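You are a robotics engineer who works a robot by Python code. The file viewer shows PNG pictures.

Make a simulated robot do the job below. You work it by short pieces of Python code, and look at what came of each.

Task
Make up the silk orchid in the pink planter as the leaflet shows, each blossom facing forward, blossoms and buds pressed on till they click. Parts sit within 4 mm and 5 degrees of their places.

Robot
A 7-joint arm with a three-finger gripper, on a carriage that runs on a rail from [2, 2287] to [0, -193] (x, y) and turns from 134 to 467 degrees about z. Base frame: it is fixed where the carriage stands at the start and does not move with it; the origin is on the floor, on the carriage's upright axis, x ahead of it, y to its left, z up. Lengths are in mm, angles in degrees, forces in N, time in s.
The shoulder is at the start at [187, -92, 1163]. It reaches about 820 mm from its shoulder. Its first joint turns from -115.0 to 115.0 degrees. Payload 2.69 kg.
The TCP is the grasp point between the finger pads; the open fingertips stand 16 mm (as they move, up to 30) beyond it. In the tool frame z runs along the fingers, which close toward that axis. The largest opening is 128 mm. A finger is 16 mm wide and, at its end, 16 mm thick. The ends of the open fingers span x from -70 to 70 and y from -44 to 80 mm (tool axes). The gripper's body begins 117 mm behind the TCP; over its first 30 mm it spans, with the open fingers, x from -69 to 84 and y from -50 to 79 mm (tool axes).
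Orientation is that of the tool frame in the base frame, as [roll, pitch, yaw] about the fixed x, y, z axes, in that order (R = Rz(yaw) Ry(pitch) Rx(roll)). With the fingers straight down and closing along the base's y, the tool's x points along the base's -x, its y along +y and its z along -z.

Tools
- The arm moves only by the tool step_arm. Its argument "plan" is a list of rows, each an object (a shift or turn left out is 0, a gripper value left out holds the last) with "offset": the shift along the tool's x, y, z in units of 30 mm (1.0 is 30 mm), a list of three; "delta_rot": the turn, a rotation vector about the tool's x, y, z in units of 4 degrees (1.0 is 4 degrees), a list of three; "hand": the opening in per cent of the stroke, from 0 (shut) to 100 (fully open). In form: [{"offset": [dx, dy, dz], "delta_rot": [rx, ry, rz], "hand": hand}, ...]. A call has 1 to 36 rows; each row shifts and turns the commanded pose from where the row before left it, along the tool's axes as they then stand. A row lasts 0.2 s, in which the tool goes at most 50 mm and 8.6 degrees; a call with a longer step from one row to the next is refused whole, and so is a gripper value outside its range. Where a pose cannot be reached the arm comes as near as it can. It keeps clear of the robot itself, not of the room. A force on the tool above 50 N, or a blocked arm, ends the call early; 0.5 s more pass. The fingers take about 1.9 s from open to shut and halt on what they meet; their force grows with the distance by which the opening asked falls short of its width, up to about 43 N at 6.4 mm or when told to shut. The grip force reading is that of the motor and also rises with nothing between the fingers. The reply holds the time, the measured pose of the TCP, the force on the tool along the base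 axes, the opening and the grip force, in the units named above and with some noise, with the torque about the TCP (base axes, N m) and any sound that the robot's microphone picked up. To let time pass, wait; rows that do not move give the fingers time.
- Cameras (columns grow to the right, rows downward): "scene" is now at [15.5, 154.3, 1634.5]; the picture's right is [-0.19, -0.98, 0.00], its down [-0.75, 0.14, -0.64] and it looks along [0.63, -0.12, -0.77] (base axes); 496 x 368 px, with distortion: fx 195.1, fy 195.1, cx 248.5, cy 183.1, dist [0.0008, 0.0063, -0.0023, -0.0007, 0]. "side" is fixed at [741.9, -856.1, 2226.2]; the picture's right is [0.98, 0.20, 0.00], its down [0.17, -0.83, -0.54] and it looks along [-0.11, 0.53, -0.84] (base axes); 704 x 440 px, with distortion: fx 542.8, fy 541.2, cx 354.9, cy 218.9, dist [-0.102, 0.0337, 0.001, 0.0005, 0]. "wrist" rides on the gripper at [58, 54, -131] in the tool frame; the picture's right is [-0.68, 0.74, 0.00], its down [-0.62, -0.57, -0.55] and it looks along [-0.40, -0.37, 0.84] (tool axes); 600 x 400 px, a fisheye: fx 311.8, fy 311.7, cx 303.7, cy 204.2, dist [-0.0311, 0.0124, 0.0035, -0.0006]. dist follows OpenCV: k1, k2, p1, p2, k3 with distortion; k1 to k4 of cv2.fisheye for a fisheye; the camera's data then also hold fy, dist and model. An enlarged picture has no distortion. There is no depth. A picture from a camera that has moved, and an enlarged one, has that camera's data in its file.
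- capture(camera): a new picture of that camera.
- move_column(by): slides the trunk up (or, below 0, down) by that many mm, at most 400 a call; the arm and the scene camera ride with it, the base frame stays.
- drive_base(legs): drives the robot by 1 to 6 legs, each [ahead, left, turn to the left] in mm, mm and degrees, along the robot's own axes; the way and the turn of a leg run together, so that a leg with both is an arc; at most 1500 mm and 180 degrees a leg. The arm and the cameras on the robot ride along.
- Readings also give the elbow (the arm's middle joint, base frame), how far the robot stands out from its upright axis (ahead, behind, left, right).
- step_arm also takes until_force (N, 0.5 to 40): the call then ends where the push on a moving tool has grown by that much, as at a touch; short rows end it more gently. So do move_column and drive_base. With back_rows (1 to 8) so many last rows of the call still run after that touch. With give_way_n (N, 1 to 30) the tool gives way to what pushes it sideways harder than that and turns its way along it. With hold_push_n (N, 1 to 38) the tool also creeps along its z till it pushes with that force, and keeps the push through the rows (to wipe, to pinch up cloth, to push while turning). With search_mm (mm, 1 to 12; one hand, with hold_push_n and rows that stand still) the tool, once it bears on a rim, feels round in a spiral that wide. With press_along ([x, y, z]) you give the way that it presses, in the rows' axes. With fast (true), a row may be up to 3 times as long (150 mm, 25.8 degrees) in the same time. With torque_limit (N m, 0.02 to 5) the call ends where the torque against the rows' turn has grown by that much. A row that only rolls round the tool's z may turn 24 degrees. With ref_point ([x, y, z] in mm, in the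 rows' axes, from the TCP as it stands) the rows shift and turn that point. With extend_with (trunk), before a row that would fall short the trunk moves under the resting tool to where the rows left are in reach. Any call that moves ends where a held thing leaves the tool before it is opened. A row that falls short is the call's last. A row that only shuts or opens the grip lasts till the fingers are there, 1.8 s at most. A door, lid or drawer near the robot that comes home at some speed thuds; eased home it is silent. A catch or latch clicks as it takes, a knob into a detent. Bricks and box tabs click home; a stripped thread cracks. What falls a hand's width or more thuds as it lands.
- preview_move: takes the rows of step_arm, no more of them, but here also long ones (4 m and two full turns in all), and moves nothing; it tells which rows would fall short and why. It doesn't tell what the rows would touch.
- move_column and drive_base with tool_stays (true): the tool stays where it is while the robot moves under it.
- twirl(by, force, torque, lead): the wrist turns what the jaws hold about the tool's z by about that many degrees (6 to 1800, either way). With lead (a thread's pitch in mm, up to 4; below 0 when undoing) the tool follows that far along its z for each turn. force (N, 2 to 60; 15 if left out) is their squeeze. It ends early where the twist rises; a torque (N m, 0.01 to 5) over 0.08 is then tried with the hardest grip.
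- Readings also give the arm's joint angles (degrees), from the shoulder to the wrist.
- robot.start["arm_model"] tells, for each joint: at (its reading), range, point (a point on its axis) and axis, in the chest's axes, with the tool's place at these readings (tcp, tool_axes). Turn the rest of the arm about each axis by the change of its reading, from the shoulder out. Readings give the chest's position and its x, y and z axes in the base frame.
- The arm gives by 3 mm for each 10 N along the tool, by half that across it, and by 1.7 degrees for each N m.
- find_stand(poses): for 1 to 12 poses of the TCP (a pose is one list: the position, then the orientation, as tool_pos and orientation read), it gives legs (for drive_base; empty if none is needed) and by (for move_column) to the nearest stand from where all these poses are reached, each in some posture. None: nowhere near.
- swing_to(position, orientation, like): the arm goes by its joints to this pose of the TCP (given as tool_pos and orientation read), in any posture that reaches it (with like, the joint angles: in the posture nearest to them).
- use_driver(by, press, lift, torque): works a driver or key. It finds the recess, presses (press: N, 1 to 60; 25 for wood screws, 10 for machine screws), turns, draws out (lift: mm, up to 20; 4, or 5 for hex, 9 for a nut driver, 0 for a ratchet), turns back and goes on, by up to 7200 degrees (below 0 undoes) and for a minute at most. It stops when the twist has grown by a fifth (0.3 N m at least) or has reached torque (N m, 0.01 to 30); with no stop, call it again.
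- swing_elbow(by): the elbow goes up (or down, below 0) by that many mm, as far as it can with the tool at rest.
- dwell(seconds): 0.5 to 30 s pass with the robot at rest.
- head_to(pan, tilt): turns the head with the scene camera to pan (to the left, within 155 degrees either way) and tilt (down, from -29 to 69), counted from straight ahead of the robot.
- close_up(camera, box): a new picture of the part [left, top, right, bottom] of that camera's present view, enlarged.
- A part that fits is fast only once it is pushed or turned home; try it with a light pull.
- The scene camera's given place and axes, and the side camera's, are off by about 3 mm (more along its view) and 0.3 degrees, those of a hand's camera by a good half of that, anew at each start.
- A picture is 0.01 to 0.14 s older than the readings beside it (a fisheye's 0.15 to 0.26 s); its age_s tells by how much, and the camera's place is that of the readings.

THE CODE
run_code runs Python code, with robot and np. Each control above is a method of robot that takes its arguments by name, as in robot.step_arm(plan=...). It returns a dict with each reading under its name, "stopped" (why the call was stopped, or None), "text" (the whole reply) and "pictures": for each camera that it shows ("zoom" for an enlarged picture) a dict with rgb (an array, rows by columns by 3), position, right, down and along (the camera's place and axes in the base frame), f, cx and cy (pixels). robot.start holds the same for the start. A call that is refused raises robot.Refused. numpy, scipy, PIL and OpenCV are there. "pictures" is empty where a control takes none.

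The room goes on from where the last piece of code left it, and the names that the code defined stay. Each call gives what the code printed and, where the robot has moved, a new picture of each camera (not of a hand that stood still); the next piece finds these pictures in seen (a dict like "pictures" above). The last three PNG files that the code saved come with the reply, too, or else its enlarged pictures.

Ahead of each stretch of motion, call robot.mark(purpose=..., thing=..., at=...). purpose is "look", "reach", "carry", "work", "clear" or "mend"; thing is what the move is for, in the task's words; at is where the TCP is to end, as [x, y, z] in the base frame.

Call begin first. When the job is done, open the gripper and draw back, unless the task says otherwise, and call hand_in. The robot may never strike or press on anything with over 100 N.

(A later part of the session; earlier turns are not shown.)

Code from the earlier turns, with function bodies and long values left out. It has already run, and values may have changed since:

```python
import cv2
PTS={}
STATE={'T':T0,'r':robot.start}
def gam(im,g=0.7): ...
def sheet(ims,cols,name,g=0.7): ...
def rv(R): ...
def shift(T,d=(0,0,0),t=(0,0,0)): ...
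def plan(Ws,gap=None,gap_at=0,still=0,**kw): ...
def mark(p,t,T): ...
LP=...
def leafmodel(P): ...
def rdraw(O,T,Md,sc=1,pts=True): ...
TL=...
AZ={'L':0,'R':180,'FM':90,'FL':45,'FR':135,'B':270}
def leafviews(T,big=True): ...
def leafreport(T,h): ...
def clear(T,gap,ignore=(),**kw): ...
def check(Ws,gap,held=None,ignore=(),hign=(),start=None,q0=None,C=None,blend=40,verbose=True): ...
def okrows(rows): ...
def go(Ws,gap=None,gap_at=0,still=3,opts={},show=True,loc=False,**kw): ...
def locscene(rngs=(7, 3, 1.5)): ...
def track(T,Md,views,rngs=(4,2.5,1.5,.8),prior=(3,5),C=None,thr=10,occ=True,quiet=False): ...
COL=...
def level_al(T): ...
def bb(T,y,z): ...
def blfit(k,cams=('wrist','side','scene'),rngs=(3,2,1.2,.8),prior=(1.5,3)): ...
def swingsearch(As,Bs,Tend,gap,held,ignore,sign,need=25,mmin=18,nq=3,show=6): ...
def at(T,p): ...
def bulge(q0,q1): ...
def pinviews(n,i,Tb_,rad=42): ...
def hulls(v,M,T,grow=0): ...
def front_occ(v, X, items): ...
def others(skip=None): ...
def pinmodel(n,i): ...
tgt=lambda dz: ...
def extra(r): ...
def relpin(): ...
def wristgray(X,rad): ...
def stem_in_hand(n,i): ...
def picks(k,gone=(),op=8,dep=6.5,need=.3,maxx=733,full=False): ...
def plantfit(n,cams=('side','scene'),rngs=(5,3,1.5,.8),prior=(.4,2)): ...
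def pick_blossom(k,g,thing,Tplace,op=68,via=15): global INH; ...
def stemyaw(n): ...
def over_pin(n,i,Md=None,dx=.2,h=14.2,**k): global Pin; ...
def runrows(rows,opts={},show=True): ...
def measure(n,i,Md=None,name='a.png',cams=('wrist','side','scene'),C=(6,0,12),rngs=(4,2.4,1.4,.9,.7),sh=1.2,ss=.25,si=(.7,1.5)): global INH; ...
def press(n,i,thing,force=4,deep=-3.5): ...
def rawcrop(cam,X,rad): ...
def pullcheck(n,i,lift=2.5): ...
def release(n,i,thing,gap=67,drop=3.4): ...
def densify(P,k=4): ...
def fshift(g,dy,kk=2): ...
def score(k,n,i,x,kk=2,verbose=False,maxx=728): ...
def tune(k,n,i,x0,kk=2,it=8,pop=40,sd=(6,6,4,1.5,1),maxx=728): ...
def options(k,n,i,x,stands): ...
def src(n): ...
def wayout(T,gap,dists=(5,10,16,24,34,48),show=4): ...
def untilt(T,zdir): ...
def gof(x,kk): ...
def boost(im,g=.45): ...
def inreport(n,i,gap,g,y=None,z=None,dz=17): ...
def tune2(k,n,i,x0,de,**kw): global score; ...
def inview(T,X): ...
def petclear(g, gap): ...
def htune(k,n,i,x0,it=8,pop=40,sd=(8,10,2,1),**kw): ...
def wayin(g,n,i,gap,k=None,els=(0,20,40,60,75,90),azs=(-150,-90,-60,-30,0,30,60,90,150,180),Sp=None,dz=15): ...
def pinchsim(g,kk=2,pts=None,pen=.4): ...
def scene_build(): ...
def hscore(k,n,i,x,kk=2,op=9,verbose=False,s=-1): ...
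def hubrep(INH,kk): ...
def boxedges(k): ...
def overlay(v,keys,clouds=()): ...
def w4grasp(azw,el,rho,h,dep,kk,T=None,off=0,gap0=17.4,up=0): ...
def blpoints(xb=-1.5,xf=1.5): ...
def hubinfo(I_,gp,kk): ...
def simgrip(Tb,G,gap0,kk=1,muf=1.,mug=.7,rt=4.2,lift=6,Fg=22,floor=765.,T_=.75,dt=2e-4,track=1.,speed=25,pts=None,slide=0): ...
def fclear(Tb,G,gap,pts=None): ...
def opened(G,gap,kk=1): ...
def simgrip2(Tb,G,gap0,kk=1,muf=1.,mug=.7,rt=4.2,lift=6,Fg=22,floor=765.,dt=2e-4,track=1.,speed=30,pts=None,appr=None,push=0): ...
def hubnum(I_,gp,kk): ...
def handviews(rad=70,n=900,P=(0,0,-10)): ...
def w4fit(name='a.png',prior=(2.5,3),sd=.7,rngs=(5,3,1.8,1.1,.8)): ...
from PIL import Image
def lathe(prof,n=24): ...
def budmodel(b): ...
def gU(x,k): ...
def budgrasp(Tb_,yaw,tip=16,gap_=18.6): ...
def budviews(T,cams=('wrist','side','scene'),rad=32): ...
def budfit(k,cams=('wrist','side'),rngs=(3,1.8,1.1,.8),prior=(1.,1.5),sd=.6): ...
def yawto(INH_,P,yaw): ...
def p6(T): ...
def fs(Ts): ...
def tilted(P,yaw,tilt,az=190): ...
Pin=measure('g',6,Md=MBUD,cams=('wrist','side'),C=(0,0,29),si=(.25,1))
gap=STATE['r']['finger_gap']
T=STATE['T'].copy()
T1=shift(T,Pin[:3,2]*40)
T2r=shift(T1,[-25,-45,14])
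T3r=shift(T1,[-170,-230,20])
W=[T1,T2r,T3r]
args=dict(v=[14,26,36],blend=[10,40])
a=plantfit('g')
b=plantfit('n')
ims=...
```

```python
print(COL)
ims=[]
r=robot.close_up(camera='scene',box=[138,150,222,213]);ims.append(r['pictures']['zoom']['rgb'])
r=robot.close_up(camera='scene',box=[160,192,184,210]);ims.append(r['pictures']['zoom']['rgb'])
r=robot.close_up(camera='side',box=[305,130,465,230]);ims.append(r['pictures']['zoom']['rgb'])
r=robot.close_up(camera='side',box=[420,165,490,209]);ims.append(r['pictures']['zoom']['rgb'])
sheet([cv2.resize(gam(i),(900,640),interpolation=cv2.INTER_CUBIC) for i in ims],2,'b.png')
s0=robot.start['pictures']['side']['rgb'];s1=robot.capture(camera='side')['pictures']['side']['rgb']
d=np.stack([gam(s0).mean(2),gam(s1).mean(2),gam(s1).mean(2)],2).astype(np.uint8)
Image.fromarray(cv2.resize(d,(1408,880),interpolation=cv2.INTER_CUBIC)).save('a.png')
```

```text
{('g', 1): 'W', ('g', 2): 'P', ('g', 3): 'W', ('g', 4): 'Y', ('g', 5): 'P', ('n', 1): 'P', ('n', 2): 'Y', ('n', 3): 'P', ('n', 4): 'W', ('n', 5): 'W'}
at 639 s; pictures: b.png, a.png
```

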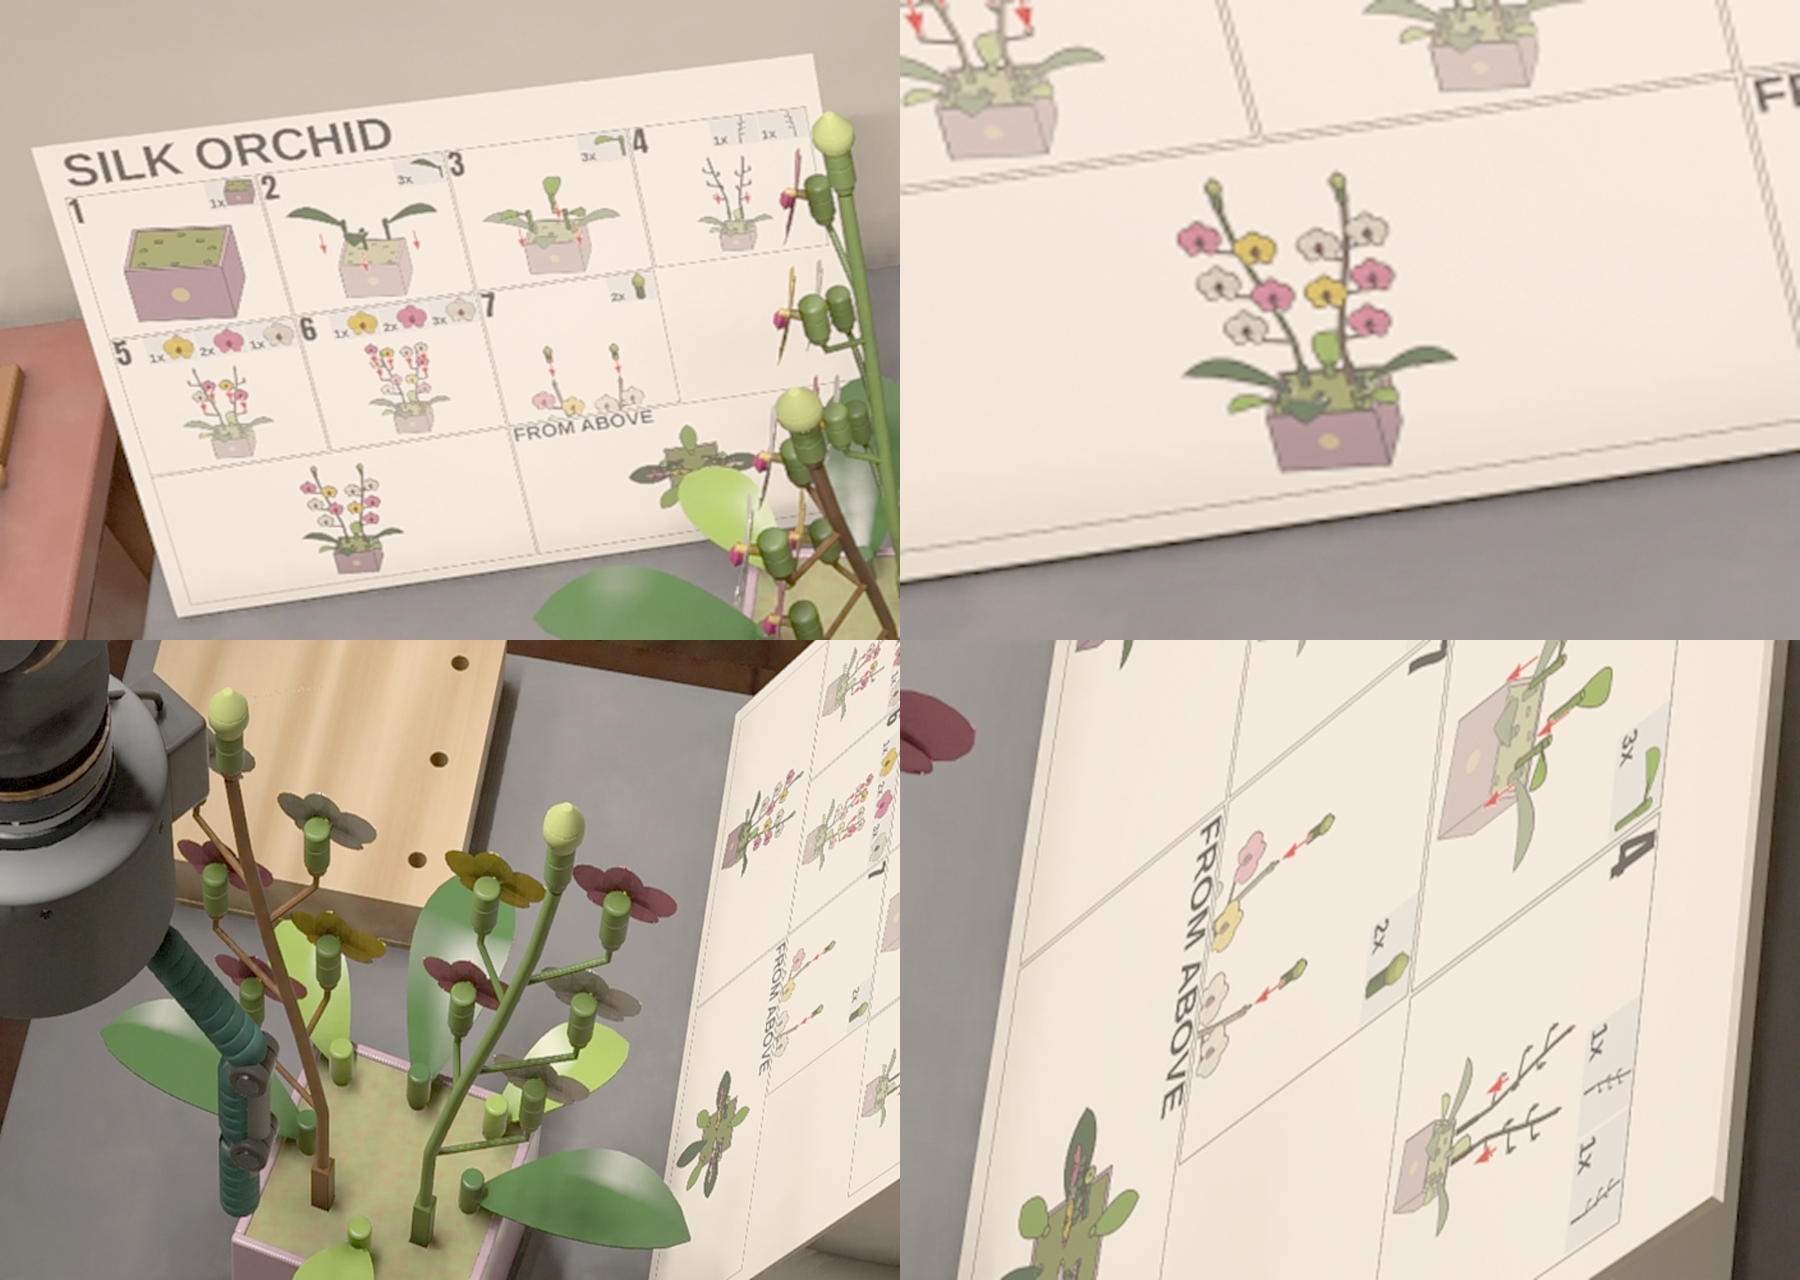

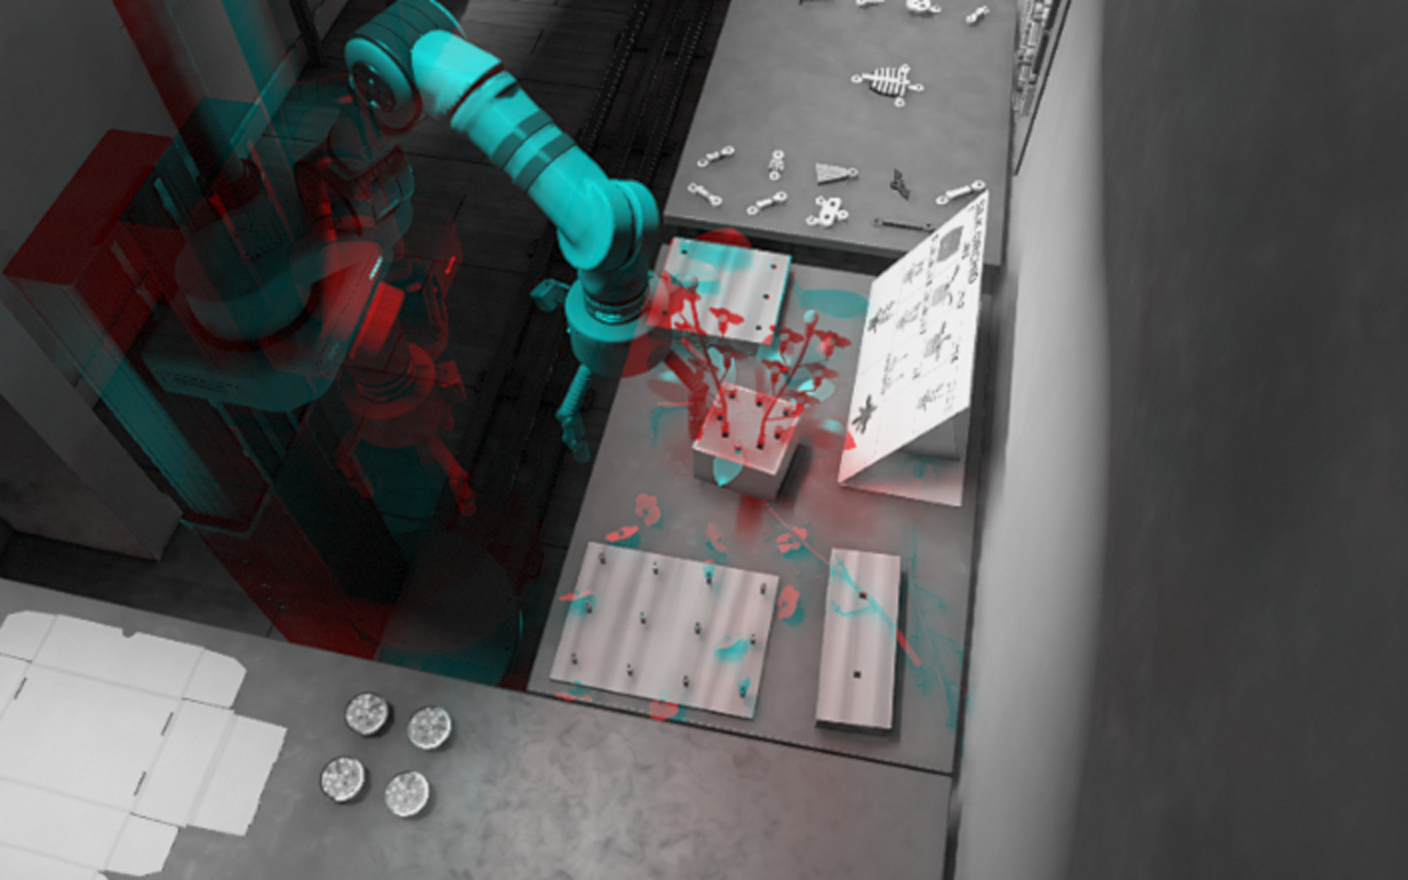

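Request:
hand_in()

```text
Handed in.
```

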